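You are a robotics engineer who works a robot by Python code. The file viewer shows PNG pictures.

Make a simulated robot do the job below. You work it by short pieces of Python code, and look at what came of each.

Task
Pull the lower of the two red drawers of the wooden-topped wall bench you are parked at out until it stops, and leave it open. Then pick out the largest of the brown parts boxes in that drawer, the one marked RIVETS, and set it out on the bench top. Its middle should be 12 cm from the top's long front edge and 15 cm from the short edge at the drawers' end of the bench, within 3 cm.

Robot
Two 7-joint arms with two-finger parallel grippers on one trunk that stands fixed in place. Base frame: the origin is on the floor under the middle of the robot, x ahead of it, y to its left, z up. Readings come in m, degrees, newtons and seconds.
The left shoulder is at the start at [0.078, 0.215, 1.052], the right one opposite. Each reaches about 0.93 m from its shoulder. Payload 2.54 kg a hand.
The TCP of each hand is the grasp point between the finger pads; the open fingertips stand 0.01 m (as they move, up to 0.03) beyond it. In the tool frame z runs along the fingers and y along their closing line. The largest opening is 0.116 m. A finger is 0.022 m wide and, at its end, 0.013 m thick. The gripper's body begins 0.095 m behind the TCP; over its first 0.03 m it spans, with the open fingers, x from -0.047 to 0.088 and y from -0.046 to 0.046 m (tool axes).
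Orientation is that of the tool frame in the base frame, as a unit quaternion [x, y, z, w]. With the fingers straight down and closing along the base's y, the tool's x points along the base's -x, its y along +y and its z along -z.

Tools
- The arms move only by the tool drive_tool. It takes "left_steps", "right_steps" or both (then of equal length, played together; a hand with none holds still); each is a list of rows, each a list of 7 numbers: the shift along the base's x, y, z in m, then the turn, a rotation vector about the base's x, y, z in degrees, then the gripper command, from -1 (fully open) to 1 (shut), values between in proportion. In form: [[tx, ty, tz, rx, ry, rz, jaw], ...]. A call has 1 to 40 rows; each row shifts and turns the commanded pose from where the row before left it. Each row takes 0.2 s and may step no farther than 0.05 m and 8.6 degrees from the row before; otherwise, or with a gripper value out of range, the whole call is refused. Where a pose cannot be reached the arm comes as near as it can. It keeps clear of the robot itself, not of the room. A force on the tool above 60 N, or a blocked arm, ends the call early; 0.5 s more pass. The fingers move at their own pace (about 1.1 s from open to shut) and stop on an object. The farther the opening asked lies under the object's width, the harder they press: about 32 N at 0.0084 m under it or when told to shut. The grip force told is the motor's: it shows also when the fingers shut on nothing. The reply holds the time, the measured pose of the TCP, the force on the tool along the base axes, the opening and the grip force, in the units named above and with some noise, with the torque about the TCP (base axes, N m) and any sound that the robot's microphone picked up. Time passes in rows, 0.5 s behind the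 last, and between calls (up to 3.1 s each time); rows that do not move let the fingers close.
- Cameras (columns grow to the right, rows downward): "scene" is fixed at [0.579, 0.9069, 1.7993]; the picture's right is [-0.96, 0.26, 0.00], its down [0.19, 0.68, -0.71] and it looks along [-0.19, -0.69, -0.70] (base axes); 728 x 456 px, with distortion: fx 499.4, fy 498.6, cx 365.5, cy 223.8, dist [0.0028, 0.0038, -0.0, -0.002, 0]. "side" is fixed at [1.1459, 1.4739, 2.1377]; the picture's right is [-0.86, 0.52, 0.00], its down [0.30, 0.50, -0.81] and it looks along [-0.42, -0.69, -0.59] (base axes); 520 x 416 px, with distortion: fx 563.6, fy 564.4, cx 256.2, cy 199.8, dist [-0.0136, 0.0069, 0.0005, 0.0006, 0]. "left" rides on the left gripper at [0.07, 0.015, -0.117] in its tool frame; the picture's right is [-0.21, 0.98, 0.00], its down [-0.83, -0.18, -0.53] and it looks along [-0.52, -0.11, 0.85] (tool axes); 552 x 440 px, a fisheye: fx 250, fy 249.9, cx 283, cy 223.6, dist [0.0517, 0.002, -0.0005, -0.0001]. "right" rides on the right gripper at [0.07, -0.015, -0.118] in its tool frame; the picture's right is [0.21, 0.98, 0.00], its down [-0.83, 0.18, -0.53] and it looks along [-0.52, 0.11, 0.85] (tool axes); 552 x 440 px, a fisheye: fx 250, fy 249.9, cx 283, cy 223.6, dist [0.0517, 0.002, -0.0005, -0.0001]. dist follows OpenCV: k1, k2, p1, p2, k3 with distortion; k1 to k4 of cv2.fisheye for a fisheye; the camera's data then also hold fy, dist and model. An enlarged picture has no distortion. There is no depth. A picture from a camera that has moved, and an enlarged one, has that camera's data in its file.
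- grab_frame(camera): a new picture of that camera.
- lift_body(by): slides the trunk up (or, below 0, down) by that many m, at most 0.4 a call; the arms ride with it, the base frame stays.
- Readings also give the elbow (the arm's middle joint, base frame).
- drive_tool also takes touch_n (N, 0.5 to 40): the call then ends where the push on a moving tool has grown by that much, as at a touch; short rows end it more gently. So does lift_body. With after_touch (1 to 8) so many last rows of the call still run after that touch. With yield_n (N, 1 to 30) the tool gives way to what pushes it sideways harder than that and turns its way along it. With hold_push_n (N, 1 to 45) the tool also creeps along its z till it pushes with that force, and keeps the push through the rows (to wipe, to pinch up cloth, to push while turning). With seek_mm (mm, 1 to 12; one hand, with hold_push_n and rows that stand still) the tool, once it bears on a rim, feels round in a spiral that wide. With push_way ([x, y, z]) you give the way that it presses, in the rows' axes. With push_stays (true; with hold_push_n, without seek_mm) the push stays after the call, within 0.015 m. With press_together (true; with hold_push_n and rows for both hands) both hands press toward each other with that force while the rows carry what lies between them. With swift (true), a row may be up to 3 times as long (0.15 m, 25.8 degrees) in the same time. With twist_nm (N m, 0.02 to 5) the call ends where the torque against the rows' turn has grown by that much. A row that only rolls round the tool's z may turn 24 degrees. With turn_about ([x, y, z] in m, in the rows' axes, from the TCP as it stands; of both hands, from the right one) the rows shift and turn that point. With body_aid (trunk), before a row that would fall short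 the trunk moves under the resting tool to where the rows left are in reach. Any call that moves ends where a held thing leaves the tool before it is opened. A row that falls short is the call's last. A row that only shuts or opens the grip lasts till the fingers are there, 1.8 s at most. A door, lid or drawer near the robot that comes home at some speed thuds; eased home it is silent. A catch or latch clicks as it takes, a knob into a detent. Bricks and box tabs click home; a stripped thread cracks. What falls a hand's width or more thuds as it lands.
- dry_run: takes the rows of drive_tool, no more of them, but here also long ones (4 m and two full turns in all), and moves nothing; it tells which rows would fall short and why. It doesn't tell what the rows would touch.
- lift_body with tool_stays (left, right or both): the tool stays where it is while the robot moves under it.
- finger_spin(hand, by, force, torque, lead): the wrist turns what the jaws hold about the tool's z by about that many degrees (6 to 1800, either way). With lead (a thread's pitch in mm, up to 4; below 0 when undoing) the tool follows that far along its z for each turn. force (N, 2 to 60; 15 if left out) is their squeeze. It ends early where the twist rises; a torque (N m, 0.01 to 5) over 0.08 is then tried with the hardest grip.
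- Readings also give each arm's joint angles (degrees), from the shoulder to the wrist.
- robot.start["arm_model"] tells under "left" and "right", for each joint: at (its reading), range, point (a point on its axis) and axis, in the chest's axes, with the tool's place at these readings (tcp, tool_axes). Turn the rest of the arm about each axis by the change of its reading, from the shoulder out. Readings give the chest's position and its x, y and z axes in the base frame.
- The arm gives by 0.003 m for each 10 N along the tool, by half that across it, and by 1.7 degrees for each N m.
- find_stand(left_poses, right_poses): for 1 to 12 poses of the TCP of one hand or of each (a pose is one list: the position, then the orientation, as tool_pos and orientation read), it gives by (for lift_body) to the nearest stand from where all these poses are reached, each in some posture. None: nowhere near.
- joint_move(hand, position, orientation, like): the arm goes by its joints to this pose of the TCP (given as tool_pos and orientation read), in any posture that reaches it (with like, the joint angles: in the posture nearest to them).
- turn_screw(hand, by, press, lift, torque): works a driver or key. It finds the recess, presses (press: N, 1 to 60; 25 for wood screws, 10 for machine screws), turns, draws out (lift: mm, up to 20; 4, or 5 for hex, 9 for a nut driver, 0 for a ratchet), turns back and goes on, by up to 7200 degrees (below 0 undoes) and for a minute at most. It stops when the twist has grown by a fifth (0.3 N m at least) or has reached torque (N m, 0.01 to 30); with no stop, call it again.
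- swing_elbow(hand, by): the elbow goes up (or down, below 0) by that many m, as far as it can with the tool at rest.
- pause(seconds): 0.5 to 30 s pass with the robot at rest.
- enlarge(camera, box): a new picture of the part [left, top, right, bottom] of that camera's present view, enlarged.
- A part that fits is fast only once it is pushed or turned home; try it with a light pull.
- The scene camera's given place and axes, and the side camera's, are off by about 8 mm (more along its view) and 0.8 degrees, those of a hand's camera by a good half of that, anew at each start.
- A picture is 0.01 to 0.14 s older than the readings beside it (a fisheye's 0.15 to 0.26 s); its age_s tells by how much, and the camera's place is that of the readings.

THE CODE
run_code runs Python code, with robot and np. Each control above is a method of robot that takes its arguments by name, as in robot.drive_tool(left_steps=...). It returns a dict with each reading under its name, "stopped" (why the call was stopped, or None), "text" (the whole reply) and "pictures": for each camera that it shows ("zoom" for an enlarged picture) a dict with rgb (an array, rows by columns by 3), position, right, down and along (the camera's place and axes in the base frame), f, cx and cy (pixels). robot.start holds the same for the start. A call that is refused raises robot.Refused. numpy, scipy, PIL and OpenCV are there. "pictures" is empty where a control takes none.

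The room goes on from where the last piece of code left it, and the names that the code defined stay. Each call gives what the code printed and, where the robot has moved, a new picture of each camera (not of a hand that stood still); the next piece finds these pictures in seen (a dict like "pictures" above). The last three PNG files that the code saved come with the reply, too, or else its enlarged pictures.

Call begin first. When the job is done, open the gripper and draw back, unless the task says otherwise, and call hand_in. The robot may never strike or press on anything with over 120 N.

Request:
begin()

```text
The code runs in /workdir/runs/start0.
t: 0.0
left_tool_pos: [0.3569, 0.409, 1.2601]
left_orientation: [0.0, 1.0, -0.001, -0.001]
left_contact_force: [0.1, -0.2, 0.0]
left_moment: [0.02, -0.01, -0.02]
left_opening: 0.1161
left_grip_force: 0.1
left_joint angles: [146.8, -18.3, 88.6, 78.8, 36.7, 115.2, 106.1]
left_elbow: [0.2625, 0.1231, 1.3402]
right_tool_pos: [0.3334, 0.0124, 1.2601]
right_orientation: [0.0, 1.0, 0.001, 0.001]
right_contact_force: [0.1, 0.3, 0.5]
right_moment: [0.0, -0.02, 0.02]
right_opening: 0.1161
right_grip_force: 0.0
right_joint angles: [151.6, 14.8, -92.3, 78.8, -31.4, 111.5, -105.2]
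right_elbow: [0.2396, -0.2869, 1.3502]
trunk travel left (down, up): [-0.289, 0.0]
chest position: [0.0487, 0.0008, 1.0528]
chest axes: [[1.0, 0.0, 0.0], [0.0, 1.0, 0.0], [0.0, 0.0, 1.0]]
at 0 s; pictures: scene, right, left, side
```

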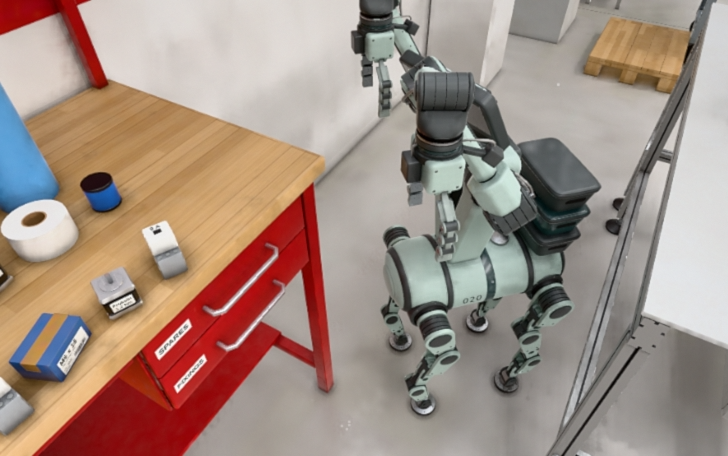

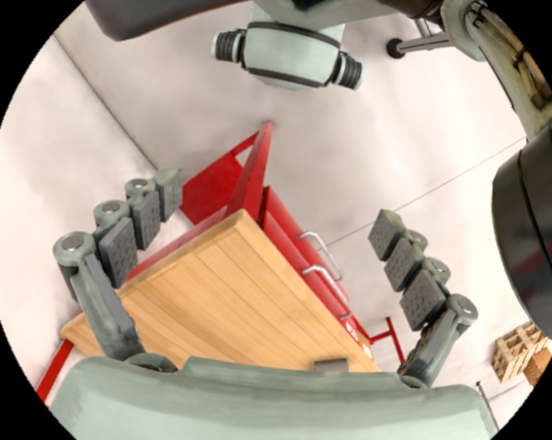

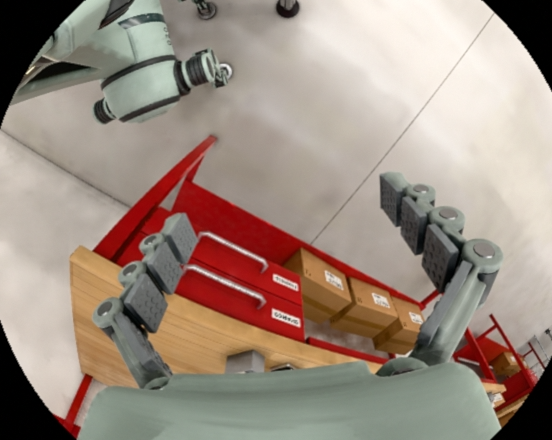

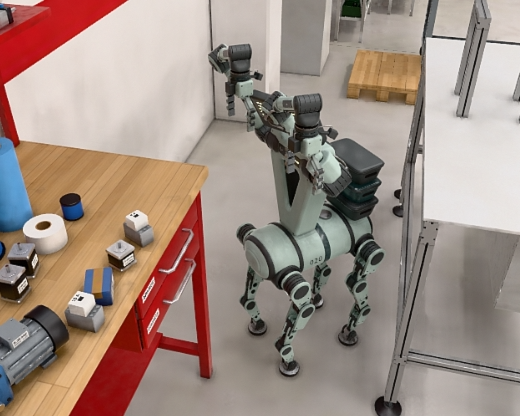

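```python
s=robot.start
print(s.keys())
for k,v in s['pictures'].items():
    print(k,{a:(b if a!='rgb' else b.shape) for a,b in v.items()})
print(s['arm_model'])
z1=robot.enlarge(camera='scene',box=[120,130,360,430])
print({a:(b if a!='rgb' else b.shape) for a,b in z1['pictures']['zoom'].items()})
z2=robot.enlarge(camera='side',box=[60,140,260,400])
z3=robot.enlarge(camera='left',box=[60,130,340,380])
```

```text
dict_keys(['stopped', 'text', 't', 'left_tool_pos', 'left_orientation', 'left_contact_force', 'left_moment', 'left_opening', 'left_grip_force', 'left_joint angles', 'left_elbow', 'right_tool_pos', 'right_orientation', 'right_contact_force', 'right_moment', 'right_opening', 'right_grip_force', 'right_joint angles', 'right_elbow', 'trunk travel left (down, up)', 'chest position', 'chest axes', 'pictures', 'arm_model'])
scene {'position': array([0.579 , 0.9069, 1.7993]), 'right': array([-0.9644,  0.2645,  0.    ]), 'down': array([ 0.1857,  0.6773, -0.7119]), 'along': array([-0.1883, -0.6865, -0.7023]), 'f': 499.4, 'cx': 365.5, 'cy': 223.8, 'fy': 498.6, 'dist': array([ 0.0028,  0.0038, -0.    , -0.002 ,  0.    ]), 'model': 'radial', 'age_s': 0.1, 'rgb': (456, 728, 3)}
right {'position': array([ 0.2625, -0.0025,  1.3771]), 'right': array([-0.2142,  0.9768, -0.0011]), 'down': array([0.8266, 0.1818, 0.5326]), 'along': array([ 0.5204,  0.1132, -0.8463]), 'f': 250.0, 'cx': 283.0, 'cy': 223.6, 'fy': 249.9, 'dist': array([ 0.0517,  0.002 , -0.0005, -0.0001]), 'model': 'fisheye', 'age_s': 0.217, 'rgb': (440, 552, 3)}
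left {'position': array([0.2881, 0.4252, 1.377 ]), 'right': array([2.145e-01, 9.767e-01, 1.000e-04]), 'down': array([ 0.8258, -0.1814,  0.5341]), 'along': array([ 0.5217, -0.1145, -0.8455]), 'f': 250.0, 'cx': 283.0, 'cy': 223.6, 'fy': 249.9, 'dist': array([ 0.0517,  0.002 , -0.0005, -0.0001]), 'model': 'fisheye', 'age_s': 0.187, 'rgb': (440, 552, 3)}
side {'position': array([1.1459, 1.4739, 2.1377]), 'right': array([-0.857 ,  0.5153,  0.    ]), 'down': array([ 0.3026,  0.5033, -0.8094]), 'along': array([-0.417 , -0.6937, -0.5873]), 'f': 563.6, 'cx': 256.2, 'cy': 199.8, 'fy': 564.4, 'dist': array([-0.0136,  0.0069,  0.0005,  0.0006,  0.    ]), 'model': 'radial', 'age_s': 0.073, 'rgb': (416, 520, 3)}
{'left': {'at': [146.78, -18.34, 88.64, 78.79, 36.74, 115.16, 106.08], 'range': [[-66.0, 170.0], [-23.0, 147.0], [-147.0, 147.0], [2.0, 144.0], [-164.0, 164.0], [-115.0, 115.0], [-172.0, 172.0]], 'point': [[0.03, 0.1506, 0.0], [0.03, 0.215, 0.0], [0.0846, 0.182, 0.0834], [0.2151, 0.1238, 0.2834], [0.252, 0.2086, 0.3442], [0.3099, 0.4097, 0.4425], [0.3099, 0.4097, 0.3875]], 'axis': [[0.0, -1.0, 0.0], [-0.8365, 0.0, 0.5479], [-0.5201, 0.3147, -0.794], [-0.8404, -0.0226, 0.5415], [-0.2506, -0.8697, -0.4252], [-0.9609, 0.2769, 0.0], [0.0, -0.0001, 1.0]], 'slides': [False, False, False, False, False, False, False], 'tcp': [0.3099, 0.4097, 0.2075], 'tool_axes': [[-1.0, 0.0, 0.0], [0.0, 1.0, 0.0001], [0.0, 0.0001, -1.0]]}, 'right': {'at': [151.6, 14.8, -92.29, 78.78, -31.36, 111.53, -105.15], 'range': [[-66.0, 170.0], [-23.0, 147.0], [-147.0, 147.0], [2.0, 144.0], [-164.0, 164.0], [-115.0, 115.0], [-172.0, 172.0]], 'point': [[0.03, -0.1506, 0.0], [0.03, -0.215, 0.0], [0.0783, -0.2418, 0.0893], [0.1941, -0.2851, 0.3018], [0.229, -0.1962, 0.3576], [0.2851, 0.0114, 0.4425], [0.2851, 0.0114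, 0.3875]], 'axis': [[0.0, -1.0, 0.0], [0.8796, 0.0, -0.4757], [0.4599, -0.2555, 0.8504], [-0.8741, 0.0386, 0.4843], [0.2431, 0.8979, 0.3671], [-0.9653, 0.2612, 0.0001], [-0.0001, 0.0001, -1.0]], 'slides': [False, False, False, False, False, False, False], 'tcp': [0.2851, 0.0114, 0.2075], 'tool_axes': [[-1.0, -0.0001, 0.0001], [-0.0001, 1.0, 0.0001], [-0.0001, 0.0001, -1.0]]}}
{'position': array([0.579 , 0.9069, 1.7993]), 'right': array([-0.9644,  0.2645,  0.    ]), 'down': array([ 0.1857,  0.6773, -0.7119]), 'along': array([-0.1883, -0.6865, -0.7023]), 'f': 753.9, 'cx': 552.5, 'cy': 141.7, 'age_s': 0.1, 'rgb': (453, 728, 3)}
at 0 s; pictures: 002_zoom.png, 003_zoom.png, 004_zoom.png
```

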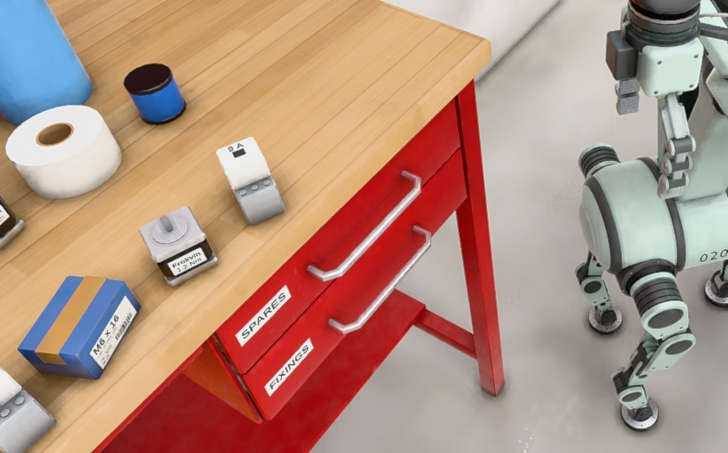

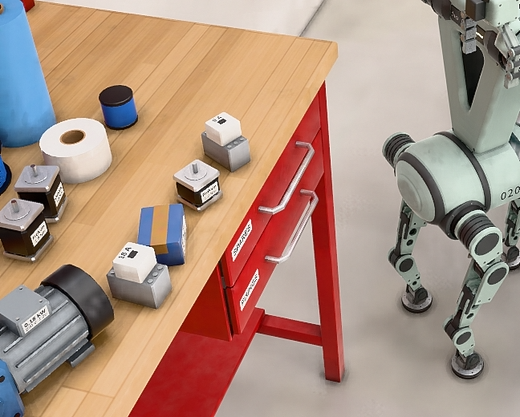

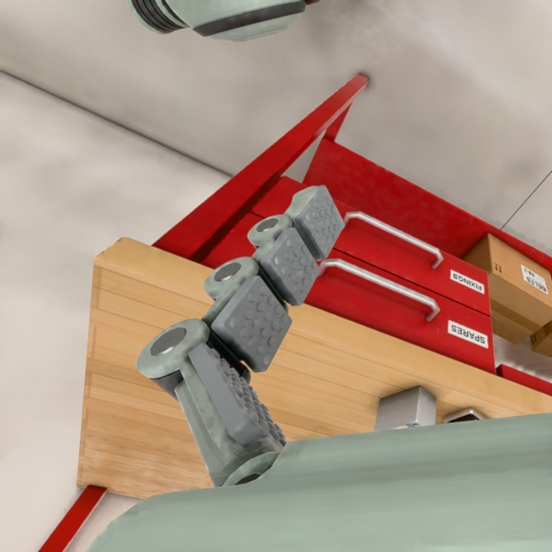

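```python
import cv2
from PIL import Image, ImageDraw
from scipy.spatial.transform import Rotation as Rot
np.set_printoptions(precision=4,suppress=True)
def ray(p,u,v):
    f=p['f'];fy=p.get('fy',f)
    K=np.array([[f,0,p['cx']],[0,fy,p['cy']],[0,0,1.]])
    pt=np.array([[[u,v]]],float)
    m=p.get('model')
    if m=='fisheye':
        xd=(u-p['cx'])/f; yd=(v-p['cy'])/fy; td=np.hypot(xd,yd); k=p['dist']; t=td
        for _ in range(20):
            t=td/(1+k[0]*t**2+k[1]*t**4+k[2]*t**6+k[3]*t**8)
        d=np.array([np.sin(t)*xd/max(td,1e-9),np.sin(t)*yd/max(td,1e-9),np.cos(t)])
    elif m=='radial':
        x,y=cv2.undistortPoints(pt,K,np.array(p['dist'],float))[0,0]; d=np.array([x,y,1])
    else:
        d=np.array([(u-p['cx'])/f,(v-p['cy'])/fy,1])
    w=d[0]*np.array(p['right'])+d[1]*np.array(p['down'])+d[2]*np.array(p['along'])
    return np.array(p['position']),w/np.linalg.norm(w)
def proj(p,P):
    d=np.array(P,float)-p['position']
    c=np.array([d@p['right'],d@p['down'],d@p['along']])
    f=p['f'];fy=p.get('fy',f);m=p.get('model')
    if m=='fisheye':
        r=np.hypot(c[0],c[1]);t=np.arctan2(r,c[2]);k=p['dist']
        td=t*(1+k[0]*t**2+k[1]*t**4+k[2]*t**6+k[3]*t**8)
        return np.array([p['cx']+f*td*c[0]/r,p['cy']+fy*td*c[1]/r])
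    x,y=c[0]/c[2],c[1]/c[2]
    if m=='radial':
        k1,k2,p1,p2,k3=p['dist'];r2=x*x+y*y;s=1+k1*r2+k2*r2**2+k3*r2**3
        x,y=x*s+2*p1*x*y+p2*(r2+2*x*x),y*s+p1*(r2+2*y*y)+2*p2*x*y
    return np.array([p['cx']+f*x,p['cy']+fy*y])
def tri(obs):
    A=np.zeros((3,3));b=np.zeros(3);rs=[ray(*o) for o in obs]
    for o,d in rs:
        M=np.eye(3)-np.outer(d,d);A+=M;b+=M@o
    P=np.linalg.solve(A,b)
    return P,[round(float(np.linalg.norm(np.cross(P-o,d))),4) for o,d in rs]
def onz(p,u,v,z):
    o,d=ray(p,u,v);return o+d*(z-o[2])/d[2]
Z1=z1['pictures']['zoom'];Z2=z2['pictures']['zoom'];Z3=z3['pictures']['zoom']
S=s['pictures']
print('corner top',tri([(Z1,489,41),(Z2,337,42),(Z3,95,258),(S['right'],243,209)]))
print('low handle far bend',tri([(Z1,429,241),(Z2,316,199),(Z3,352,213)]))
print('low handle near bend',tri([(Z1,345,330),(Z2,280,260),(Z3,439,252)]))
print('low handle near root',tri([(Z1,331,322),(Z2,266,257),(Z3,434,267)]))
print('up handle near bend',tri([(Z1,328,277),(Z2,275,211),(Z3,436,305)]))
print('up handle far bend',tri([(Z1,417,186),(Z2,312,151),(Z3,327,262)]))
print('foot',tri([(Z1,493,393),(Z2,336,380),(Z3,364,77),(S['right'],269,122)]))
```

```text
corner top (array([ 0.436 , -0.0207,  1.0924]), [0.0103, 0.0075, 0.012, 0.008])
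low handle far bend (array([0.5867, 0.146 , 0.8471]), [0.0153, 0.0118, 0.0094])
low handle near bend (array([0.724 , 0.2735, 0.8444]), [0.0127, 0.0089, 0.0057])
low handle near root (array([0.7456, 0.2601, 0.8561]), [0.0164, 0.0113, 0.0081])
up handle near bend (array([0.7225, 0.2782, 0.9805]), [0.0143, 0.0107, 0.0062])
up handle far bend (array([0.5873, 0.1465, 0.9799]), [0.0131, 0.0123, 0.0097])
foot (array([ 0.4974, -0.0316, -0.0403]), [0.0172, 0.0088, 0.0063, 0.0029])
at 0 s; pictures: none, as the robot has not moved
```

```python
AM=s['arm_model']
def fk(hand,q,chest=np.array([0.0487,0.0008,1.0528])):
    m=AM[hand];R=np.eye(3);t=np.zeros(3);pts=[]
    for i in range(7):
        p=np.array(m['point'][i]);a=np.array(m['axis'][i]);a=a/np.linalg.norm(a)
        pts.append(R@p+t+chest)
        Ri=Rot.from_rotvec(a*np.radians(q[i]-m['at'][i])).as_matrix()
        t=R@(p-Ri@p)+t;R=R@Ri
    return R@np.array(m['tcp'])+t+chest,R@np.array(m['tool_axes']).T,np.array(pts)
from scipy.optimize import least_squares
def ik(hand,P,R,q0,chest=np.array([0.0487,0.0008,1.0528]),w=1e-5):
    rg=np.array(AM[hand]['range'])
    q0=np.clip(q0,rg[:,0]+1,rg[:,1]-1)
    def f(q):
        p,r,_=fk(hand,q,chest)
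        return np.r_[p-P,0.3*Rot.from_matrix(r@R.T).as_rotvec(),w*(q-q0)]
    r=least_squares(f,q0,bounds=(rg[:,0],rg[:,1]))
    return r.x,np.linalg.norm(r.fun[:6])
def frame(z,y):
    z=np.array(z,float);z/=np.linalg.norm(z);y=np.array(y,float);y=y-z*(y@z);y/=np.linalg.norm(y)
    return np.c_[np.cross(y,z),y,z]
def quat(R): return Rot.from_matrix(R).as_quat().tolist()
last=s
def upd(r):
    global last
    last=r;return r
def pose(h): return np.array(last[h+'_tool_pos']),Rot.from_quat(last[h+'_orientation']).as_matrix()
def rows_to(h,P,R=None,jaw=-1,step=0.03,astep=6,start=None,n=None):
    p,r=pose(h) if start is None else start
    d=np.array(P)-p
    rv=np.zeros(3) if R is None else Rot.from_matrix(R@r.T).as_rotvec(degrees=True)
    if n is None: n=int(max(1,np.ceil(np.linalg.norm(d)/step),np.ceil(np.linalg.norm(rv)/astep)))
    return [[*(d/n),*(rv/n),jaw] for _ in range(n)]
def show(r,h=None):
    print('t',r['t'],'stopped',r['stopped'])
    for hh in ([h] if h else ['left','right']):
        print(hh,np.array(r[hh+'_tool_pos']),np.array(r[hh+'_orientation']),'F',r[hh+'_contact_force'],'M',r[hh+'_moment'],'open',r[hh+'_opening'],'grip',r[hh+'_grip_force'],'\n  q',r[hh+'_joint angles'],'elbow',r[hh+'_elbow'])
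    print('chest',r['chest position'])
ang=np.radians(43)
U=np.array([np.cos(ang),np.sin(ang),0]);N=np.array([-np.sin(ang),np.cos(ang),0]);UP=np.array([0,0,1.])
H=np.array([0.655,0.21,0.846])
rng=np.random.default_rng(0)
for tilt in (0,20):
  for ys in (1,-1):
    z=-N*np.cos(np.radians(tilt))-UP*np.sin(np.radians(tilt))
    R=frame(z,ys*UP)
    print('tilt',tilt,'ys',ys)
    for d in (0,0.2,0.4):
        q,e=ik('left',H+d*N,R,np.array(s['left_joint angles']))
        print('  ',d,q.round(0),round(e,4),fk('left',q)[2][3])
    print(robot.find_stand(left_poses=[[*(H+d*N),*quat(R)] for d in (0,0.1,0.2,0.3,0.4)])['text'])
    print(robot.dry_run(left_steps=rows_to('left',H+0.25*N+0.05*UP,R)+[[*(-0.25*N-0.05*UP),0,0,0,-1],[*(0.4*N),0,0,0,-1]])['text'])
```

```text
tilt 0 ys 1
   0 [ 95. -15. 133.  96. 153. 115. -47.] 0.0 [0.42   0.1379 1.0716]
   0.2 [109.  23. 144. 102. 105. 115. -76.] 0.0 [0.3843 0.3622 1.1424]
   0.4 [170.  72. 120.  88.  49.  89. -63.] 0.0 [0.1048 0.5537 1.1423]
by: 0.0
left hand would fall short: row 2, 3, 4, 5, 6, 7, 8, 9, 10, 11, 12, 13, 14, 15, 16, 17, 18, 19, 20, 21, 22, 23, 24, 25, 26, 27, 28 (row 2: the arm would meet the robot's body; short by 0.006 m and 3.0 degrees; another posture of the arm reaches the last pose; with body_aid the robot looks for a place from which the rows are in reach)
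tilt 0 ys -1
   0 [104.  -5. 147.  96. 137. 107. 121.] 0.0 [0.4218 0.1961 1.122 ]
   0.2 [113.  27. 147. 102. 100. 109. 103.] 0.0 [0.3674 0.3862 1.1555]
   0.4 [129.  58. 134.  88.  70. 108. 106.] 0.0 [0.2223 0.5205 1.1499]
by: 0.0
every row is in reach
tilt 20 ys 1
   0 [100. -23. 123. 101. 142. 104. -40.] 0.0 [0.4045 0.0944 1.0975]
   0.2 [106.   4. 126. 108. 113. 115. -66.] 0.0 [0.4157 0.257  1.1403]
   0.4 [170.  59. 119.  96.  45.  75. -60.] 0.0 [0.117  0.5242 1.2151]
by: 0.0
left hand would fall short: row 3, 4, 5, 6, 7, 8, 9, 10, 11, 12, 13, 14, 15, 16, 17, 18, 19, 20, 21, 22, 23, 24, 25, 26, 27 (row 3: the arm would meet the robot's body; short by 0.019 m and 7.0 degrees; another posture of the arm reaches the last pose; with body_aid the robot looks for a place from which the rows are in reach)
tilt 20 ys -1
   0 [116.  -7. 147. 101. 122.  87. 124.] 0.0 [0.3995 0.1835 1.1904]
   0.2 [119.  15. 136. 108.  99.  99. 109.] 0.0 [0.3775 0.3201 1.2036]
   0.4 [129.  43. 123.  96.  73. 101. 105.] 0.0 [0.2752 0.466  1.2001]
by: 0.0
every row is in reach
at 0 s; pictures: scene, side
```

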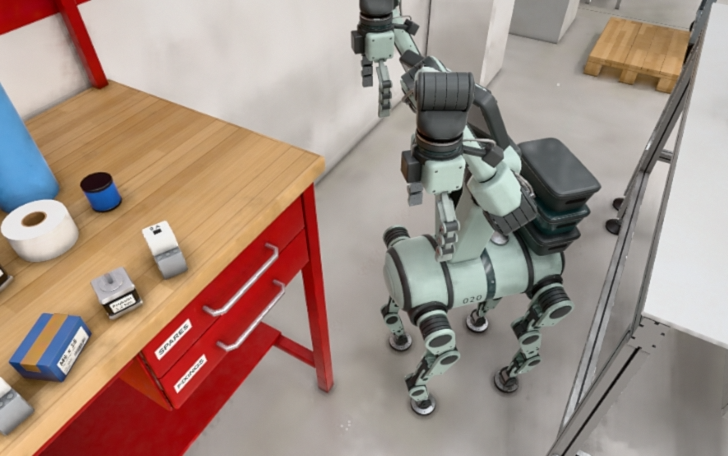

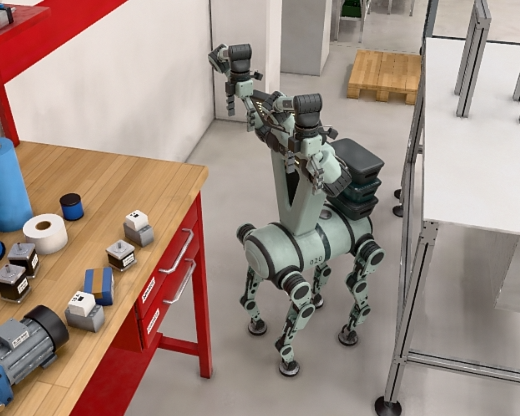

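```python
def margin(h,q):
    rg=np.array(AM[h]['range']);return np.min(np.minimum(q-rg[:,0],rg[:,1]-q))
def postures(h,P,R,n=60,chest=np.array([0.0487,0.0008,1.0528])):
    rg=np.array(AM[h]['range']);out=[]
    for _ in range(n):
        q,e=ik(h,P,R,rng.uniform(rg[:,0],rg[:,1]),chest,w=1e-6)
        if e<1e-3: out.append((margin(h,q),q,fk(h,q,chest)[2][3]))
    out.sort(key=lambda a:-a[0]);return out
for ys in (1,-1):
    R=frame(-N,ys*UP)
    for d in (0,0.2,0.4):
        print('ys',ys,'d',d)
        for m,q,e in postures('left',H+d*N,R,30)[:5]: print('   ',round(m),q.round(0),e)
```

```text
ys 1 d 0
    48 [ 47.  65. -68.  96.  22.  23. -44.] [0.2026 0.5258 0.9458]
    48 [ 38.  63. -57.  96.   9.  22. -34.] [0.1941 0.5212 0.925 ]
    48 [ 27.  59. -40.  96. -15.  23. -14.] [0.181  0.5077 0.8878]
    41 [ 14.  18.  10.  96. -88.  58.  26.] [0.1768 0.329  0.7358]
    38 [ 15.  15.  13.  96. -91.  62.  26.] [0.1818 0.311  0.7315]
ys 1 d 0.2
    42 [ 24.  92. -61. 102.  34.  49. -53.] [0.0896 0.5662 1.0519]
    42 [-11.  94. -28. 102.  38.  50. -55.] [0.0987 0.5656 1.0633]
    42 [-15.  41.  25. 102. -52.  58.  12.] [0.0295 0.4526 0.7991]
    28 [  83.   92. -119.  102.   31.   48.  -50.] [0.0828 0.5662 1.0427]
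    18 [  31.   92.  -68.  102. -146.  -49.  128.] [0.0887 0.5662 1.0507]
ys 1 d 0.4
    37 [  64.  106. -110.   88.   25.   76.  -46.] [0.0054 0.5574 1.0815]
    36 [  65.  106. -111.   88.   25.   76.  -46.] [0.0035 0.5571 1.0796]
    34 [ 31. 105. -88.  88.  36.  81. -54.] [0.0435 0.5595 1.1124]
    31 [-31.  41.  50.  88. -41.  84.   5.] [-0.0401  0.4575  0.8284]
    29 [  2. 106. -68.  88.  45.  86. -60.] [0.0832 0.5568 1.134 ]
ys -1 d 0
    48 [ 13.  36.  -7.  96. 111. -40.  21.] [0.1626 0.4208 0.7811]
    48 [ 13.  26.   3.  96. 100. -50.  25.] [0.1675 0.3723 0.7519]
    48 [ 13.  26.   3.  96. 100. -50.  25.] [0.1674 0.3725 0.752 ]
    48 [ 61.  67. -86.  96.  38.  27. 124.] [0.2166 0.5289 0.9766]
    36 [  80.   65. -111.   96. -124.  -33.  -67.] [0.2381 0.526  1.0174]
ys -1 d 0.2
    42 [  66.   92. -102.  102.   32.   48.  129.] [0.0849 0.5662 1.0456]
    42 [ 58.  92. -94. 102.  33.  48. 129.] [0.0857 0.5662 1.0467]
    42 [ 25.  92. -62. 102.  34.  49. 127.] [0.0896 0.5662 1.0518]
    42 [ -9.  32.  30. 102. 116. -67.  19.] [0.0502 0.4096 0.7621]
    36 [-15.  41.  25. 102. 128. -58.  12.] [0.0296 0.4523 0.7987]
ys -1 d 0.4
    35 [ 39. 105. -93.  88.  33.  80. 128.] [0.0347 0.5594 1.1063]
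    30 [  7. 106. -71.  88.  43.  85. 121.] [0.0751 0.5577 1.1303]
    29 [  3. 106. -68.  88.  44.  86. 120.] [0.082  0.5569 1.1335]
    28 [  -1.  107.  -66.   88. -135.  -87.  -61.] [0.088  0.5562 1.136 ]
    26 [  82.  109. -121.   88.   18.   74.  140.] [-0.0167  0.5531  1.0567]
at 0 s; pictures: none, as the robot has not moved
```

```python
print('table corner',tri([(S['side'],423,220),(S['scene'],643,315)]))
print('table foot',onz(S['side'],388,407,0))
t=np.radians(20)
Rv=frame(-N*np.cos(t)-UP*np.sin(t),-UP)
Pv=H+0.33*N+0.17*UP
qv,e=ik('left',Pv,Rv,np.array([60,92,-96,102,33,48,129.]));print(qv,e)
q0=np.array(last['left_joint angles'])
C0=np.array([0.436,-0.02,1.08])
for a in np.linspace(0,1,11):
    p,r,pts=fk('left',q0*(1-a)+qv*a);print(round(a,1),p,'elbow',pts[3],'wrist',pts[5],'dist front',round((p-C0)@N,2))
```

```text
table corner (array([-0.0854,  0.5032,  0.993 ]), [0.0047, 0.0047])
table foot [-0.0775  0.5365  0.    ]
[ 35.845  125.5633 -57.7177 106.0375  13.6221  58.0081 166.6265] 2.5614515223841913e-06
0.0 [0.3581 0.4107 1.2604] elbow [0.2637 0.1248 1.3363] wrist [0.3581 0.4109 1.4954] dist front 0.37
0.1 [0.279  0.5251 1.2055] elbow [0.3196 0.2111 1.3075] wrist [0.3176 0.526  1.4373] dist front 0.51
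0.2 [0.1615 0.5848 1.1815] elbow [0.3537 0.2963 1.2548] wrist [0.2566 0.5906 1.3963] dist front 0.63
0.3 [0.0464 0.5826 1.2107] elbow [0.3588 0.3757 1.1901] wrist [0.2026 0.6077 1.3845] dist front 0.71
0.4 [-0.0182  0.5282  1.2873] elbow [0.3335 0.445  1.1265] wrist [0.1815 0.5907 1.3943] dist front 0.71
0.5 [0.0001 0.4456 1.3768] elbow [0.2814 0.5008 1.0767] wrist [0.2042 0.5591 1.4033] dist front 0.64
0.6 [0.1008 0.3657 1.4315] elbow [0.2109 0.5405 1.0502] wrist [0.2604 0.5324 1.3872] dist front 0.51
0.7 [0.2478 0.3171 1.414 ] elbow [0.1332 0.5621 1.0528] wrist [0.3225 0.5248 1.3335] dist front 0.37
0.8 [0.3835 0.3171 1.3164] elbow [0.0608 0.5645 1.0846] wrist [0.3581 0.5409 1.2493] dist front 0.28
0.9 [0.4536 0.3669 1.1663] elbow [0.0055 0.5471 1.1412] wrist [0.3445 0.5749 1.1597] dist front 0.27
1.0 [0.4299 0.4513 1.016 ] elbow [-0.0238  0.5103  1.213 ] wrist [0.2793 0.6129 1.0964] dist front 0.35
at 0 s; pictures: none, as the robot has not moved
```

```python
views=[]
def snap(h):
    r=robot.grab_frame(camera=h);p=r['pictures'][h]
    p['tcp']=np.array(last[h+'_tool_pos']);p['R']=Rot.from_quat(last[h+'_orientation']).as_matrix();p['hand']=h
    views.append(p);return p
def go(h,P,R=None,jaw=-1,step=0.03,astep=6,check=True,**kw):
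    rows=rows_to(h,P,R,jaw,step,astep)
    if check:
        t=robot.dry_run(**{h+'_steps':rows})['text']
        if 'every row is in reach' not in t: print('NOT MOVED:',t);return None
    r=upd(robot.drive_tool(**{h+'_steps':rows},**kw));show(r,h);return r
def Rpull(t):
    t=np.radians(t);return frame(-N*np.cos(t)-UP*np.sin(t),-UP*np.cos(t)+N*np.sin(t))
snap('left');snap('right')
go('left',H+0.30*N+0.30*UP,Rpull(55))
upd(robot.pause(seconds=0.5));snap('left')
```

```text
t 2.5 stopped None
left [0.4533 0.4297 1.1453] [-0.352  0.886 -0.281  0.111] F [0.0, -0.6, 0.3] M [0.02, 0.0, -0.01] open 0.1161 grip 0.0 
  q [146.1, -6.0, 102.1, 91.8, 63.9, 106.2, 149.0] elbow [0.2743, 0.1974, 1.3389]
chest [0.0486, 0.0011, 1.0526]
at 3 s; pictures: scene, left, side
```

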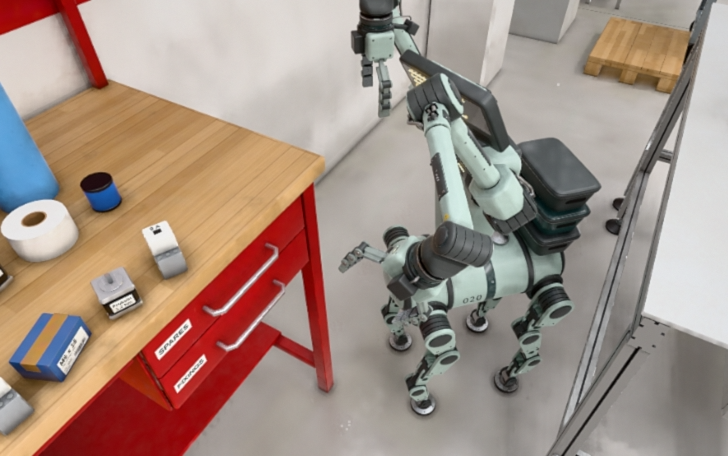

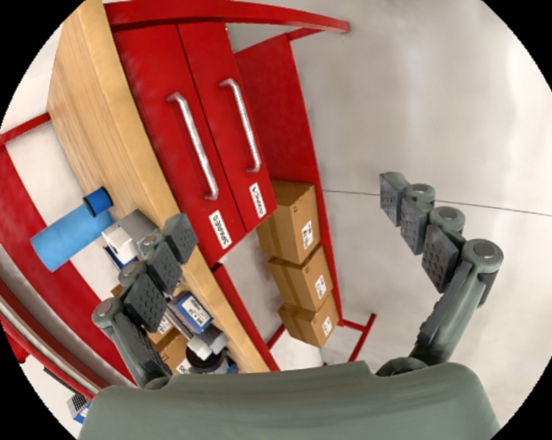

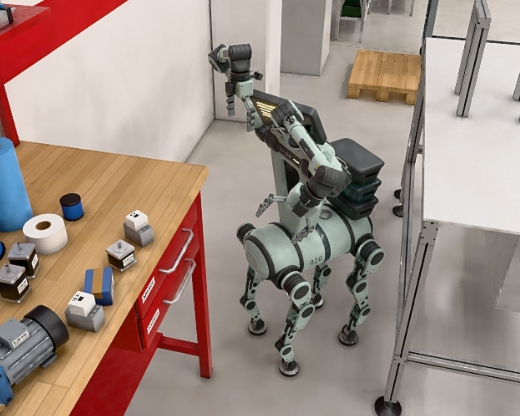

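```python
zooms=[]
def zoom(cam,box):
    r=robot.enlarge(camera=cam,box=[int(b) for b in box]);p=r['pictures']['zoom']
    if cam in('left','right'):
        p['tcp']=np.array(last[cam+'_tool_pos']);p['R']=Rot.from_quat(last[cam+'_orientation']).as_matrix()
    p['hand']=cam
    zooms.append(p);print('zoom',len(zooms)-1,cam,p['rgb'].shape,p['f'],p['cx'],p['cy']);return p
def zoomat(cam,P,half,pic=None):
    pic=pic or views[-1];u,v=proj(pic,P);return zoom(cam,[max(0,u-half),max(0,v-half),min(pic['rgb'].shape[1],u+half),min(pic['rgb'].shape[0],v+half)])
zoom('left',[90,10,350,270])
go('left',H+0.28*N+0.12*UP-0.03*U,Rpull(25));upd(robot.pause(seconds=0.5));snap('left');zoomat('left',H+0.05*UP,130)
go('left',H+0.18*N+0.04*UP+0.03*U,Rpull(15));upd(robot.pause(seconds=0.5));snap('left');zoomat('left',H+0.05*UP,150)
```

```text
zoom 0 left (552, 552, 3) 338.9 431.3 475.0
t 4.8 stopped None
left [0.4394 0.393  0.9657] [-0.307  0.785 -0.5    0.197] F [0.5, 0.2, -0.3] M [0.01, 0.02, -0.01] open 0.1161 grip 0.0 
  q [140.6, 12.9, 118.7, 116.1, 79.9, 99.4, 115.0] elbow [0.2974, 0.3095, 1.307]
chest [0.0484, 0.0008, 1.0521]
zoom 1 left (552, 552, 3) 382.1 352.8 444.8
t 6.7 stopped None
left [0.5571 0.3609 0.8867] [-0.288  0.738 -0.568  0.223] F [0.1, -0.6, 0.9] M [0.07, 0.03, 0.02] open 0.1161 grip 0.0 
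  q [126.5, 20.8, 141.4, 102.5, 95.2, 93.1, 114.7] elbow [0.3458, 0.3533, 1.2316]
chest [0.0484, 0.0008, 1.0522]
zoom 2 left (552, 552, 3) 205.9 441.4 441.4
at 7 s; pictures: scene, left, side, 021_zoom.png, 026_zoom.png, 031_zoom.png
```

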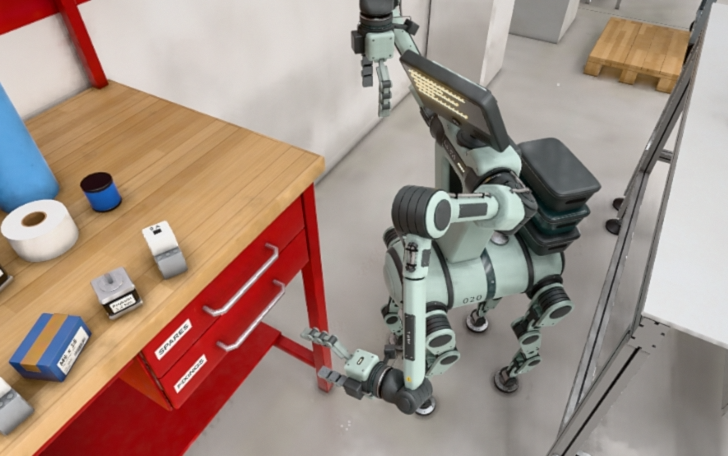

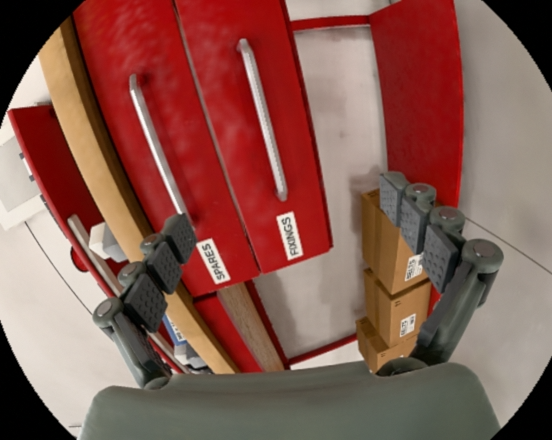

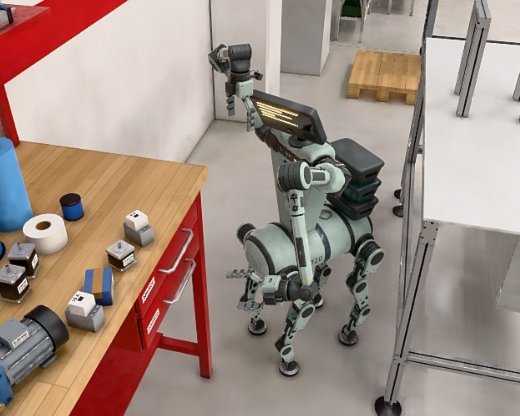

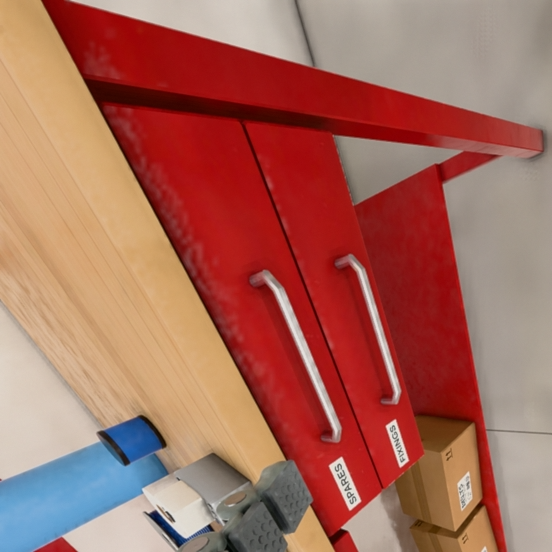

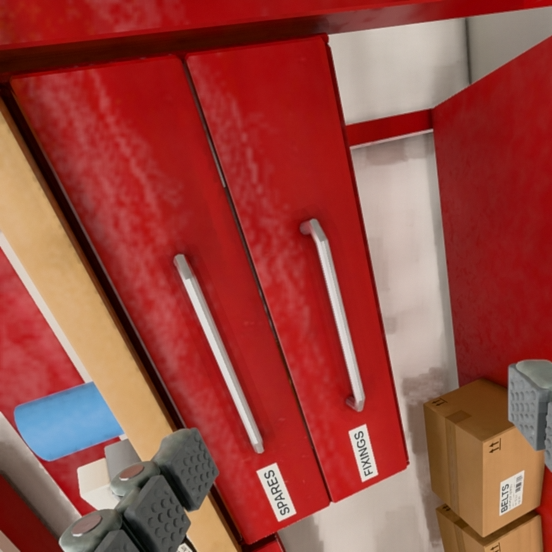

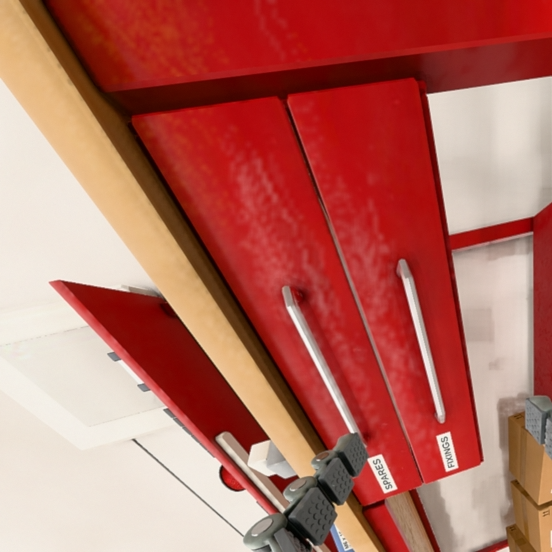

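```python
z0,z1_,z2_=zooms[:3]
F={'ltn':[(z0,243,122),(z1_,187,57),(z2_,288,96)],
'lbn':[(z0,331,132),(z1_,325,35),(z2_,416,78)],
'lbf':[(z0,424,453),(z1_,407,468),(z2_,481,462)],
'ltf':[(z0,383,488),(z1_,333,502),(z2_,423,483),(Z3,490,316)],
'utn':[(z0,102,104),(z1_,10,80),(z2_,132,117)],
'root_n':[(z0,340,263),(z1_,305,228)],
'root_f':[(z0,384,401),(z1_,350,402),(Z3,434,267)],
'bend_n':[(z0,361,270),(z1_,322,240),(z2_,406,277),(Z3,356,214)],
'bend_f':[(z0,397,391),(z1_,360,397),(z2_,440,412),(Z3,437,251)],
'ubend_n':[(z0,279,291),(z1_,187,280),(z2_,292,308),(Z3,333,263)],
'ubend_f':[(z0,336,427),(z1_,257,441),(Z3,433,303)],
'foot':[(z0,542,142),(Z3,364,77)]}
PT={}
for k,o in F.items():
    P,e=tri(o);PT[k]=P;print(k,P,e,'u,n',round((P-C0)@U,4),round((P-C0)@N,4))
for a,b in(('ltn','ltf'),('lbn','lbf'),('bend_n','bend_f'),('ubend_n','ubend_f')):
    d=PT[b]-PT[a];print(a,b,np.degrees(np.arctan2(d[1],d[0])),np.linalg.norm(d),d[2])
```

```text
ltn [0.5191 0.0129 0.9151] [0.001, 0.0013, 0.0019] u,n 0.0832 -0.0326
lbn [0.5176 0.0139 0.7902] [0.0014, 0.0022, 0.0015] u,n 0.0828 -0.0308
lbf [0.8638 0.353  0.7885] [0.001, 0.0024, 0.0029] u,n 0.5673 -0.019
ltf [0.855  0.3543 0.9189] [0.0009, 0.0014, 0.002, 0.0022] u,n 0.5617 -0.012
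utn [0.5176 0.0156 1.0455] [0.0005, 0.0011, 0.0016] u,n 0.084 -0.0296
root_n [0.6124 0.1204 0.8559] [0.0002, 0.0002] u,n 0.2248 -0.0176
root_f [0.7572 0.2601 0.8553] [0.0005, 0.0002, 0.0003] u,n 0.426 -0.0142
bend_n [0.5975 0.1538 0.8549] [0.0025, 0.0013, 0.0016, 0.0019] u,n 0.2366 0.017
bend_f [0.7169 0.2748 0.8555] [0.0019, 0.001, 0.002, 0.0023] u,n 0.4065 0.0241
ubend_n [0.5996 0.1537 0.9858] [0.0027, 0.0008, 0.0002, 0.0031] u,n 0.2381 0.0155
ubend_f [0.7191 0.2753 0.9848] [0.0027, 0.0005, 0.0027] u,n 0.4084 0.0229
foot [ 0.5015 -0.0267 -0.0281] [0.0003, 0.0003] u,n 0.0433 -0.0496
ltn ltf 45.46465493866419 0.4790088102176512 0.00386755428522767
lbn lbf 44.39919022611941 0.48468432524773 -0.0016982866298210775
bend_n bend_f 45.37126711248736 0.16996128044510161 0.0005683942718848201
ubend_n ubend_f 45.48600960093385 0.17045840826510442 -0.001019498622077064
at 7 s; pictures: none, as the robot has not moved
```

```python
for p,h in((Z1,'scene'),(Z2,'side'),(Z3,'left'),(S['scene'],'scene'),(S['side'],'side'),(S['left'],'left'),(S['right'],'right')):
    p['hand']=h
    if h in('left','right'):
        p['tcp']=np.array(s[h+'_tool_pos']);p['R']=Rot.from_quat(s[h+'_orientation']).as_matrix()
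CAMS=['left','right','scene','side']
CORR={c:np.zeros(6) for c in CAMS}
def corr(p,c=None):
    c=(c or CORR)[p['hand']]
    A=np.c_[p['right'],p['down'],p['along']]
    u_,_,v_=np.linalg.svd(A);A=u_@v_
    B=A@Rot.from_rotvec(c[:3]).as_matrix()
    q=dict(p);q['right'],q['down'],q['along']=B.T;q['position']=p['position']+A@c[3:];return q
def BA(F,extra=None):
    names=list(F);X0=np.concatenate([tri(F[k])[0] for k in names])
    sig=np.concatenate([[np.radians(.45)]*3+[.0045]*3]*2+[[np.radians(.8)]*3+[.008,.008,.015]]*2)
    def res(x):
        c={k:x[6*i:6*i+6] for i,k in enumerate(CAMS)};X=dict(zip(names,x[24:].reshape(-1,3)));r=[];cache={}
        for k in names:
            for p,u,v in F[k]:
                if id(p) not in cache: cache[id(p)]=corr(p,c)
                r+=list((proj(cache[id(p)],X[k])-[u,v])/1.5)
        return np.r_[r,x[:24]/sig,extra(X) if extra else []]
    r=least_squares(res,np.r_[np.zeros(24),X0],loss='soft_l1',x_scale=0.01)
    for i,k in enumerate(CAMS): CORR[k]=r.x[6*i:6*i+6];print(k,np.degrees(CORR[k][:3]),CORR[k][3:])
    X=dict(zip(names,r.x[24:].reshape(-1,3)))
    for k in names: print(k,X[k],[round(float(np.linalg.norm(proj(corr(p),X[k])-[u,v])),1) for p,u,v in F[k]])
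    return X
F['lbf']+=[(Z1,268,421),(Z2,241,334)]
F['ltf']+=[(Z1,241,374),(Z2,232,287)]
F['root_f']+=[(Z1,331,322),(Z2,266,257)]
F['root_n']+=[(Z1,416,229),(Z2,303,192)]
F['bend_f']+=[(Z1,355,326),(Z2,283,256)]
F['corner']=[(Z1,489,41),(Z2,337,42),(Z3,95,258),(S['right'],243,209)]
F['lab_l']=[(z0,397,443),(z1_,363,453),(z2_,447,452),(Z3,467,281),(Z1,289,367),(Z2,249,289)]
F['lab_u']=[(z0,345,483),(z1_,276,492),(z2_,383,474),(Z3,467,334),(Z1,263,315),(Z2,242,240)]
def ex(X): return np.array([X['ltn'][2]-X['ltf'][2],X['lbn'][2]-X['lbf'][2],X['bend_n'][2]-X['bend_f'][2],*(X['utn']-X['lbn'])[:2],X['foot'][2]/3])/0.002
X=BA(F,ex)
for a,b in(('ltn','ltf'),('lbn','lbf'),('bend_n','bend_f'),('ubend_n','ubend_f'),('root_n','root_f')):
    d=X[b]-X[a];print(a,b,np.degrees(np.arctan2(d[1],d[0])),np.linalg.norm(d),d[2])
```

```text
left [0.18   0.1021 0.2426] [0.0002 0.0018 0.0021]
right [-0.3027 -0.0134 -0.0415] [-0.0003  0.0162  0.0002]
scene [-0.1777 -0.8132 -0.028 ] [-0.0021  0.0023 -0.0132]
side [ 0.1093 -0.0163  0.0653] [-0.0007 -0.0016  0.0003]
ltn [0.5184 0.0175 0.914 ] [1.6, 2.3, 1.7]
lbn [0.5174 0.0174 0.7898] [0.4, 3.0, 0.8]
lbf [0.8572 0.3556 0.7908] [0.4, 0.9, 2.0, 0.5, 1.7]
ltf [0.8567 0.3537 0.9166] [0.6, 0.3, 1.3, 1.5, 1.6, 0.9]
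utn [0.5181 0.0175 1.0433] [0.7, 2.2, 1.5]
root_n [0.6116 0.1231 0.855 ] [0.0, 0.0, 0.5, 0.6]
root_f [0.7539 0.262  0.8561] [0.7, 0.5, 0.4, 0.9, 1.1]
bend_n [0.5973 0.1566 0.8536] [1.8, 0.8, 1.6, 1.5]
bend_f [0.7202 0.2745 0.853 ] [0.5, 0.5, 1.5, 1.9, 0.6, 2.7]
ubend_n [0.5998 0.1566 0.9842] [1.9, 0.6, 0.4, 3.1]
ubend_f [0.7196 0.2754 0.9831] [1.5, 0.3, 1.8]
foot [ 0.4945 -0.0113  0.    ] [0.2, 0.3]
corner [ 0.446  -0.0176  1.0964] [0.6, 0.9, 0.4, 0.7]
lab_l [0.8136 0.3174 0.8544] [0.6, 0.7, 0.6, 1.2, 0.7, 0.7]
lab_u [0.8132 0.3166 0.9834] [0.8, 1.0, 0.5, 0.3, 0.3, 1.2]
ltn ltf 44.816308729573926 0.47690555781078453 0.002583377411729537
lbn lbf 44.865858613431435 0.4793720643966212 0.0009879709385136604
bend_n bend_f 43.82079494364903 0.17034051654380816 -0.0005812874432946646
ubend_n ubend_f 44.767103017017284 0.16870987705135726 -0.0011057415510175028
root_n root_f 44.29959597265979 0.19886429772515443 0.0010550038781691473
at 7 s; pictures: none, as the robot has not moved
```

```python
CORR['right'][:]=0
ang=np.radians(44.8)
U=np.array([np.cos(ang),np.sin(ang),0]);N=np.array([-np.sin(ang),np.cos(ang),0])
H=(X['bend_n']+X['bend_f'])/2;H[2]=0.854;print(H,(H-X['lbn'])@N)
Rp=Rpull(15)
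G=H-0.008*Rp[:,2]
print(robot.dry_run(left_steps=rows_to('left',G,Rp,0)+[[*(0.05*N),0,0,0,1]]*9)['text'])
go('left',G-0.06*Rp[:,2],Rp,jaw=0.0,step=0.02);upd(robot.pause(seconds=0.5));p=snap('left')
z=zoom('left',[170,40,420,290])
def mark(p,pts,name,scale=1):
    im=Image.fromarray(p['rgb']);im=im.resize((im.width*scale,im.height*scale),Image.LANCZOS);d=ImageDraw.Draw(im);q=corr(p) if 'hand' in p else p
    for P in pts:
        u,v=(proj(q,P)+0.5)*scale-0.5;d.ellipse([u-3,v-3,u+3,v+3],outline=(0,255,0))
    im.save(name)
mark(z,[H,X['bend_n'],X['bend_f'],X['root_n'],X['root_f'],pose('left')[0]],'a.png')
```

```text
[0.6587 0.2156 0.854 ] 0.04100938166147331
every row is in reach
t 8.8 stopped None
left [0.6127 0.2643 0.8711] [-0.303  0.735 -0.562  0.231] F [-0.2, 0.1, -0.6] M [0.03, 0.03, 0.03] open 0.0579 grip 0.0 
  q [118.6, 0.9, 144.3, 106.3, 117.2, 94.7, 118.7] elbow [0.3946, 0.2314, 1.2056]
chest [0.0485, 0.0011, 1.053]
zoom 3 left (552, 552, 3) 424.8 244.3 418.8
at 9 s; pictures: scene, left, side, a.png
```

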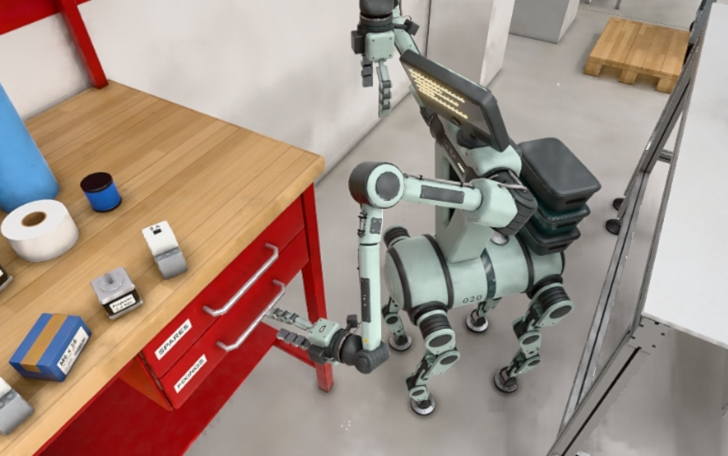

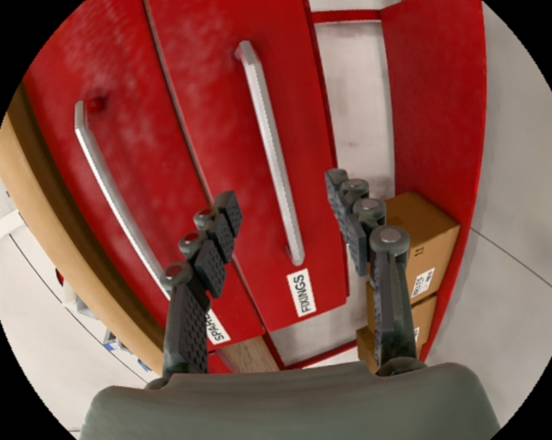

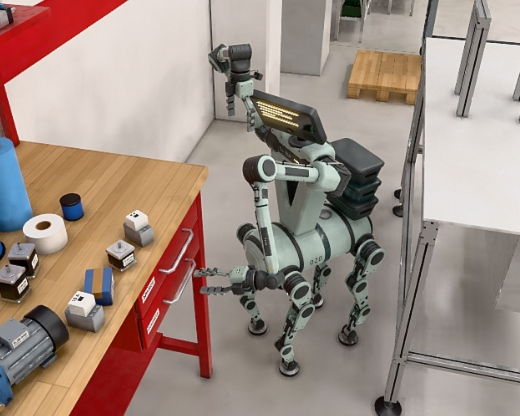

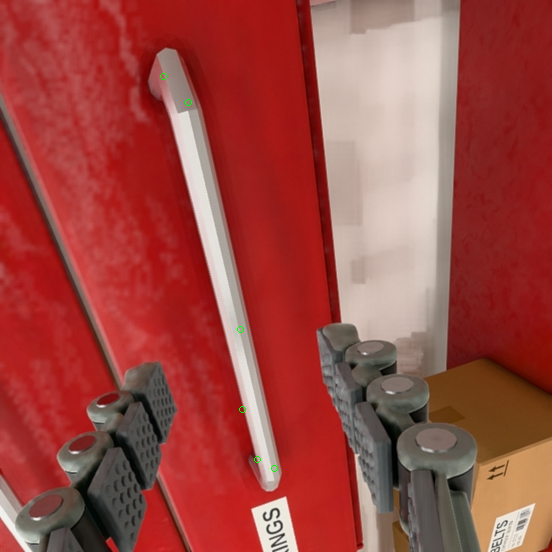

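```python
r=go('left',G,Rp,jaw=0.0,step=0.01,touch_n=5)
if r and not r['stopped']:
    r=upd(robot.drive_tool(left_steps=[[0,0,0,0,0,0,1]]*6));show(r,'left');print(r['text'])
```

```text
t 12.1 stopped None
left [0.655  0.2217 0.8547] [-0.302  0.733 -0.564  0.233] F [-0.2, 1.0, 0.4] M [0.0, 0.0, -0.01] open 0.0579 grip 0.1 
  q [113.5, -7.2, 144.5, 101.3, 127.2, 93.7, 124.1] elbow [0.4056, 0.1815, 1.1774]
chest [0.0481, 0.0008, 1.0521]
t 14.5 stopped None
left [0.6538 0.2213 0.8567] [-0.301  0.732 -0.565  0.234] F [3.1, -0.4, 4.3] M [-0.02, -0.02, 0.01] open 0.011 grip 31.7 
  q [113.6, -7.2, 144.5, 101.3, 127.3, 93.8, 124.2] elbow [0.4033, 0.1803, 1.1798]
chest [0.0479, 0.0008, 1.0521]
t: 14.5
left_tool_pos: [0.6538, 0.2213, 0.8567]
left_orientation: [-0.301, 0.732, -0.565, 0.234]
left_contact_force: [3.1, -0.4, 4.3]
left_mean force: [1.17, -0.36, 2.08]
left_moment: [-0.02, -0.02, 0.01]
left_opening: 0.011
left_grip_force: 31.7
left_joint angles: [113.6, -7.2, 144.5, 101.3, 127.3, 93.8, 124.2]
left_elbow: [0.4033, 0.1803, 1.1798]
right_tool_pos: [0.3332, 0.0123, 1.2602]
right_orientation: [0.0, 1.0, 0.001, 0.001]
right_contact_force: [-1.6, 0.5, 0.5]
right_mean force: [0.24, 0.08, -0.03]
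right_moment: [-0.02, 0.02, 0.01]
right_opening: 0.1161
right_grip_force: 0.0
right_joint angles: [151.6, 14.8, -92.2, 78.7, -31.4, 111.6, -105.1]
right_elbow: [0.2436, -0.2818, 1.352]
left joints allow a turn about the tool's z of: [310.0, -50.0]
trunk travel left (down, up): [-0.289, 0.0]
chest position: [0.0479, 0.0008, 1.0521]
chest axes: [[1.0, 0.0, 0.0002], [0.0, 1.0, 0.0002], [-0.0002, -0.0002, 1.0]]
at 15 s; pictures: scene, left, side
```

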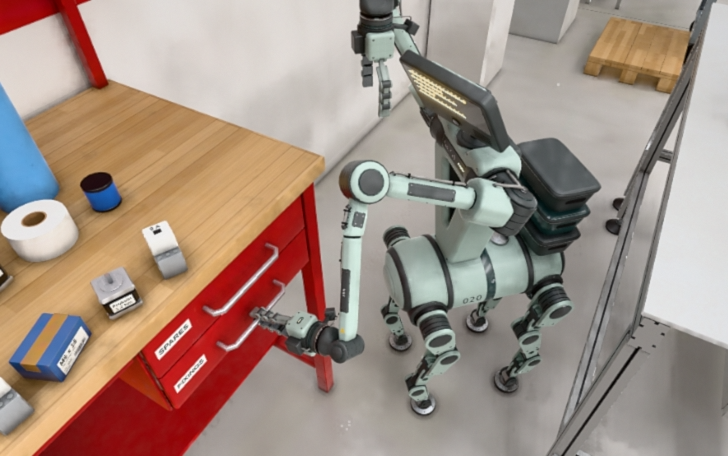

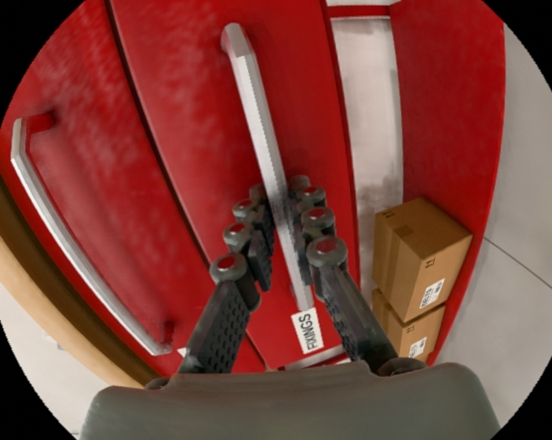

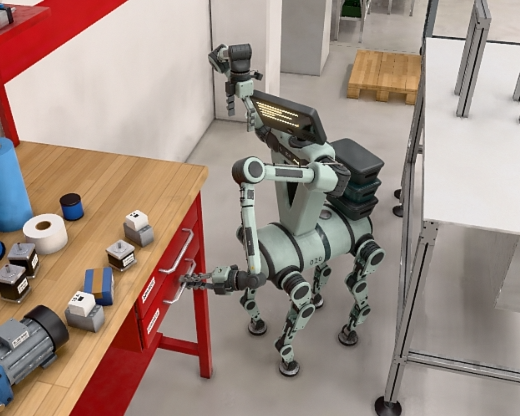

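```python
Pg0=pose('left')[0]
def rep(r,h='left'):
    F_=np.array(r[h+'_contact_force']);d=np.array(r[h+'_tool_pos'])-Pg0
    print('travel u,n,z',np.array([d@U,d@N,d[2]]),'F u,n,z',np.array([F_@U,F_@N,F_[2]]).round(1),r['stopped'],r[h+'_opening'],r.get(h+'_mean force'),[l for l in r['text'].split('\n') if 'sound' in l or 'hear' in l])
r=upd(robot.drive_tool(left_steps=[[*(0.005*N),0,0,0,1]]*10,touch_n=22));rep(r);show(r,'left')
```

```text
travel u,n,z [0.0003 0.0498 0.0002] F u,n,z [ 1.3 -2.8  4.8] None 0.011 None []
t 16.9 stopped None
left [0.6189 0.2568 0.8569] [-0.301  0.732 -0.565  0.234] F [2.9, -1.1, 4.8] M [0.03, 0.02, 0.0] open 0.011 grip 31.7 
  q [113.0, -4.1, 140.8, 104.8, 124.1, 99.8, 121.2] elbow [0.4065, 0.202, 1.1716]
chest [0.0478, 0.0007, 1.0524]
at 17 s; pictures: scene, left, side
```

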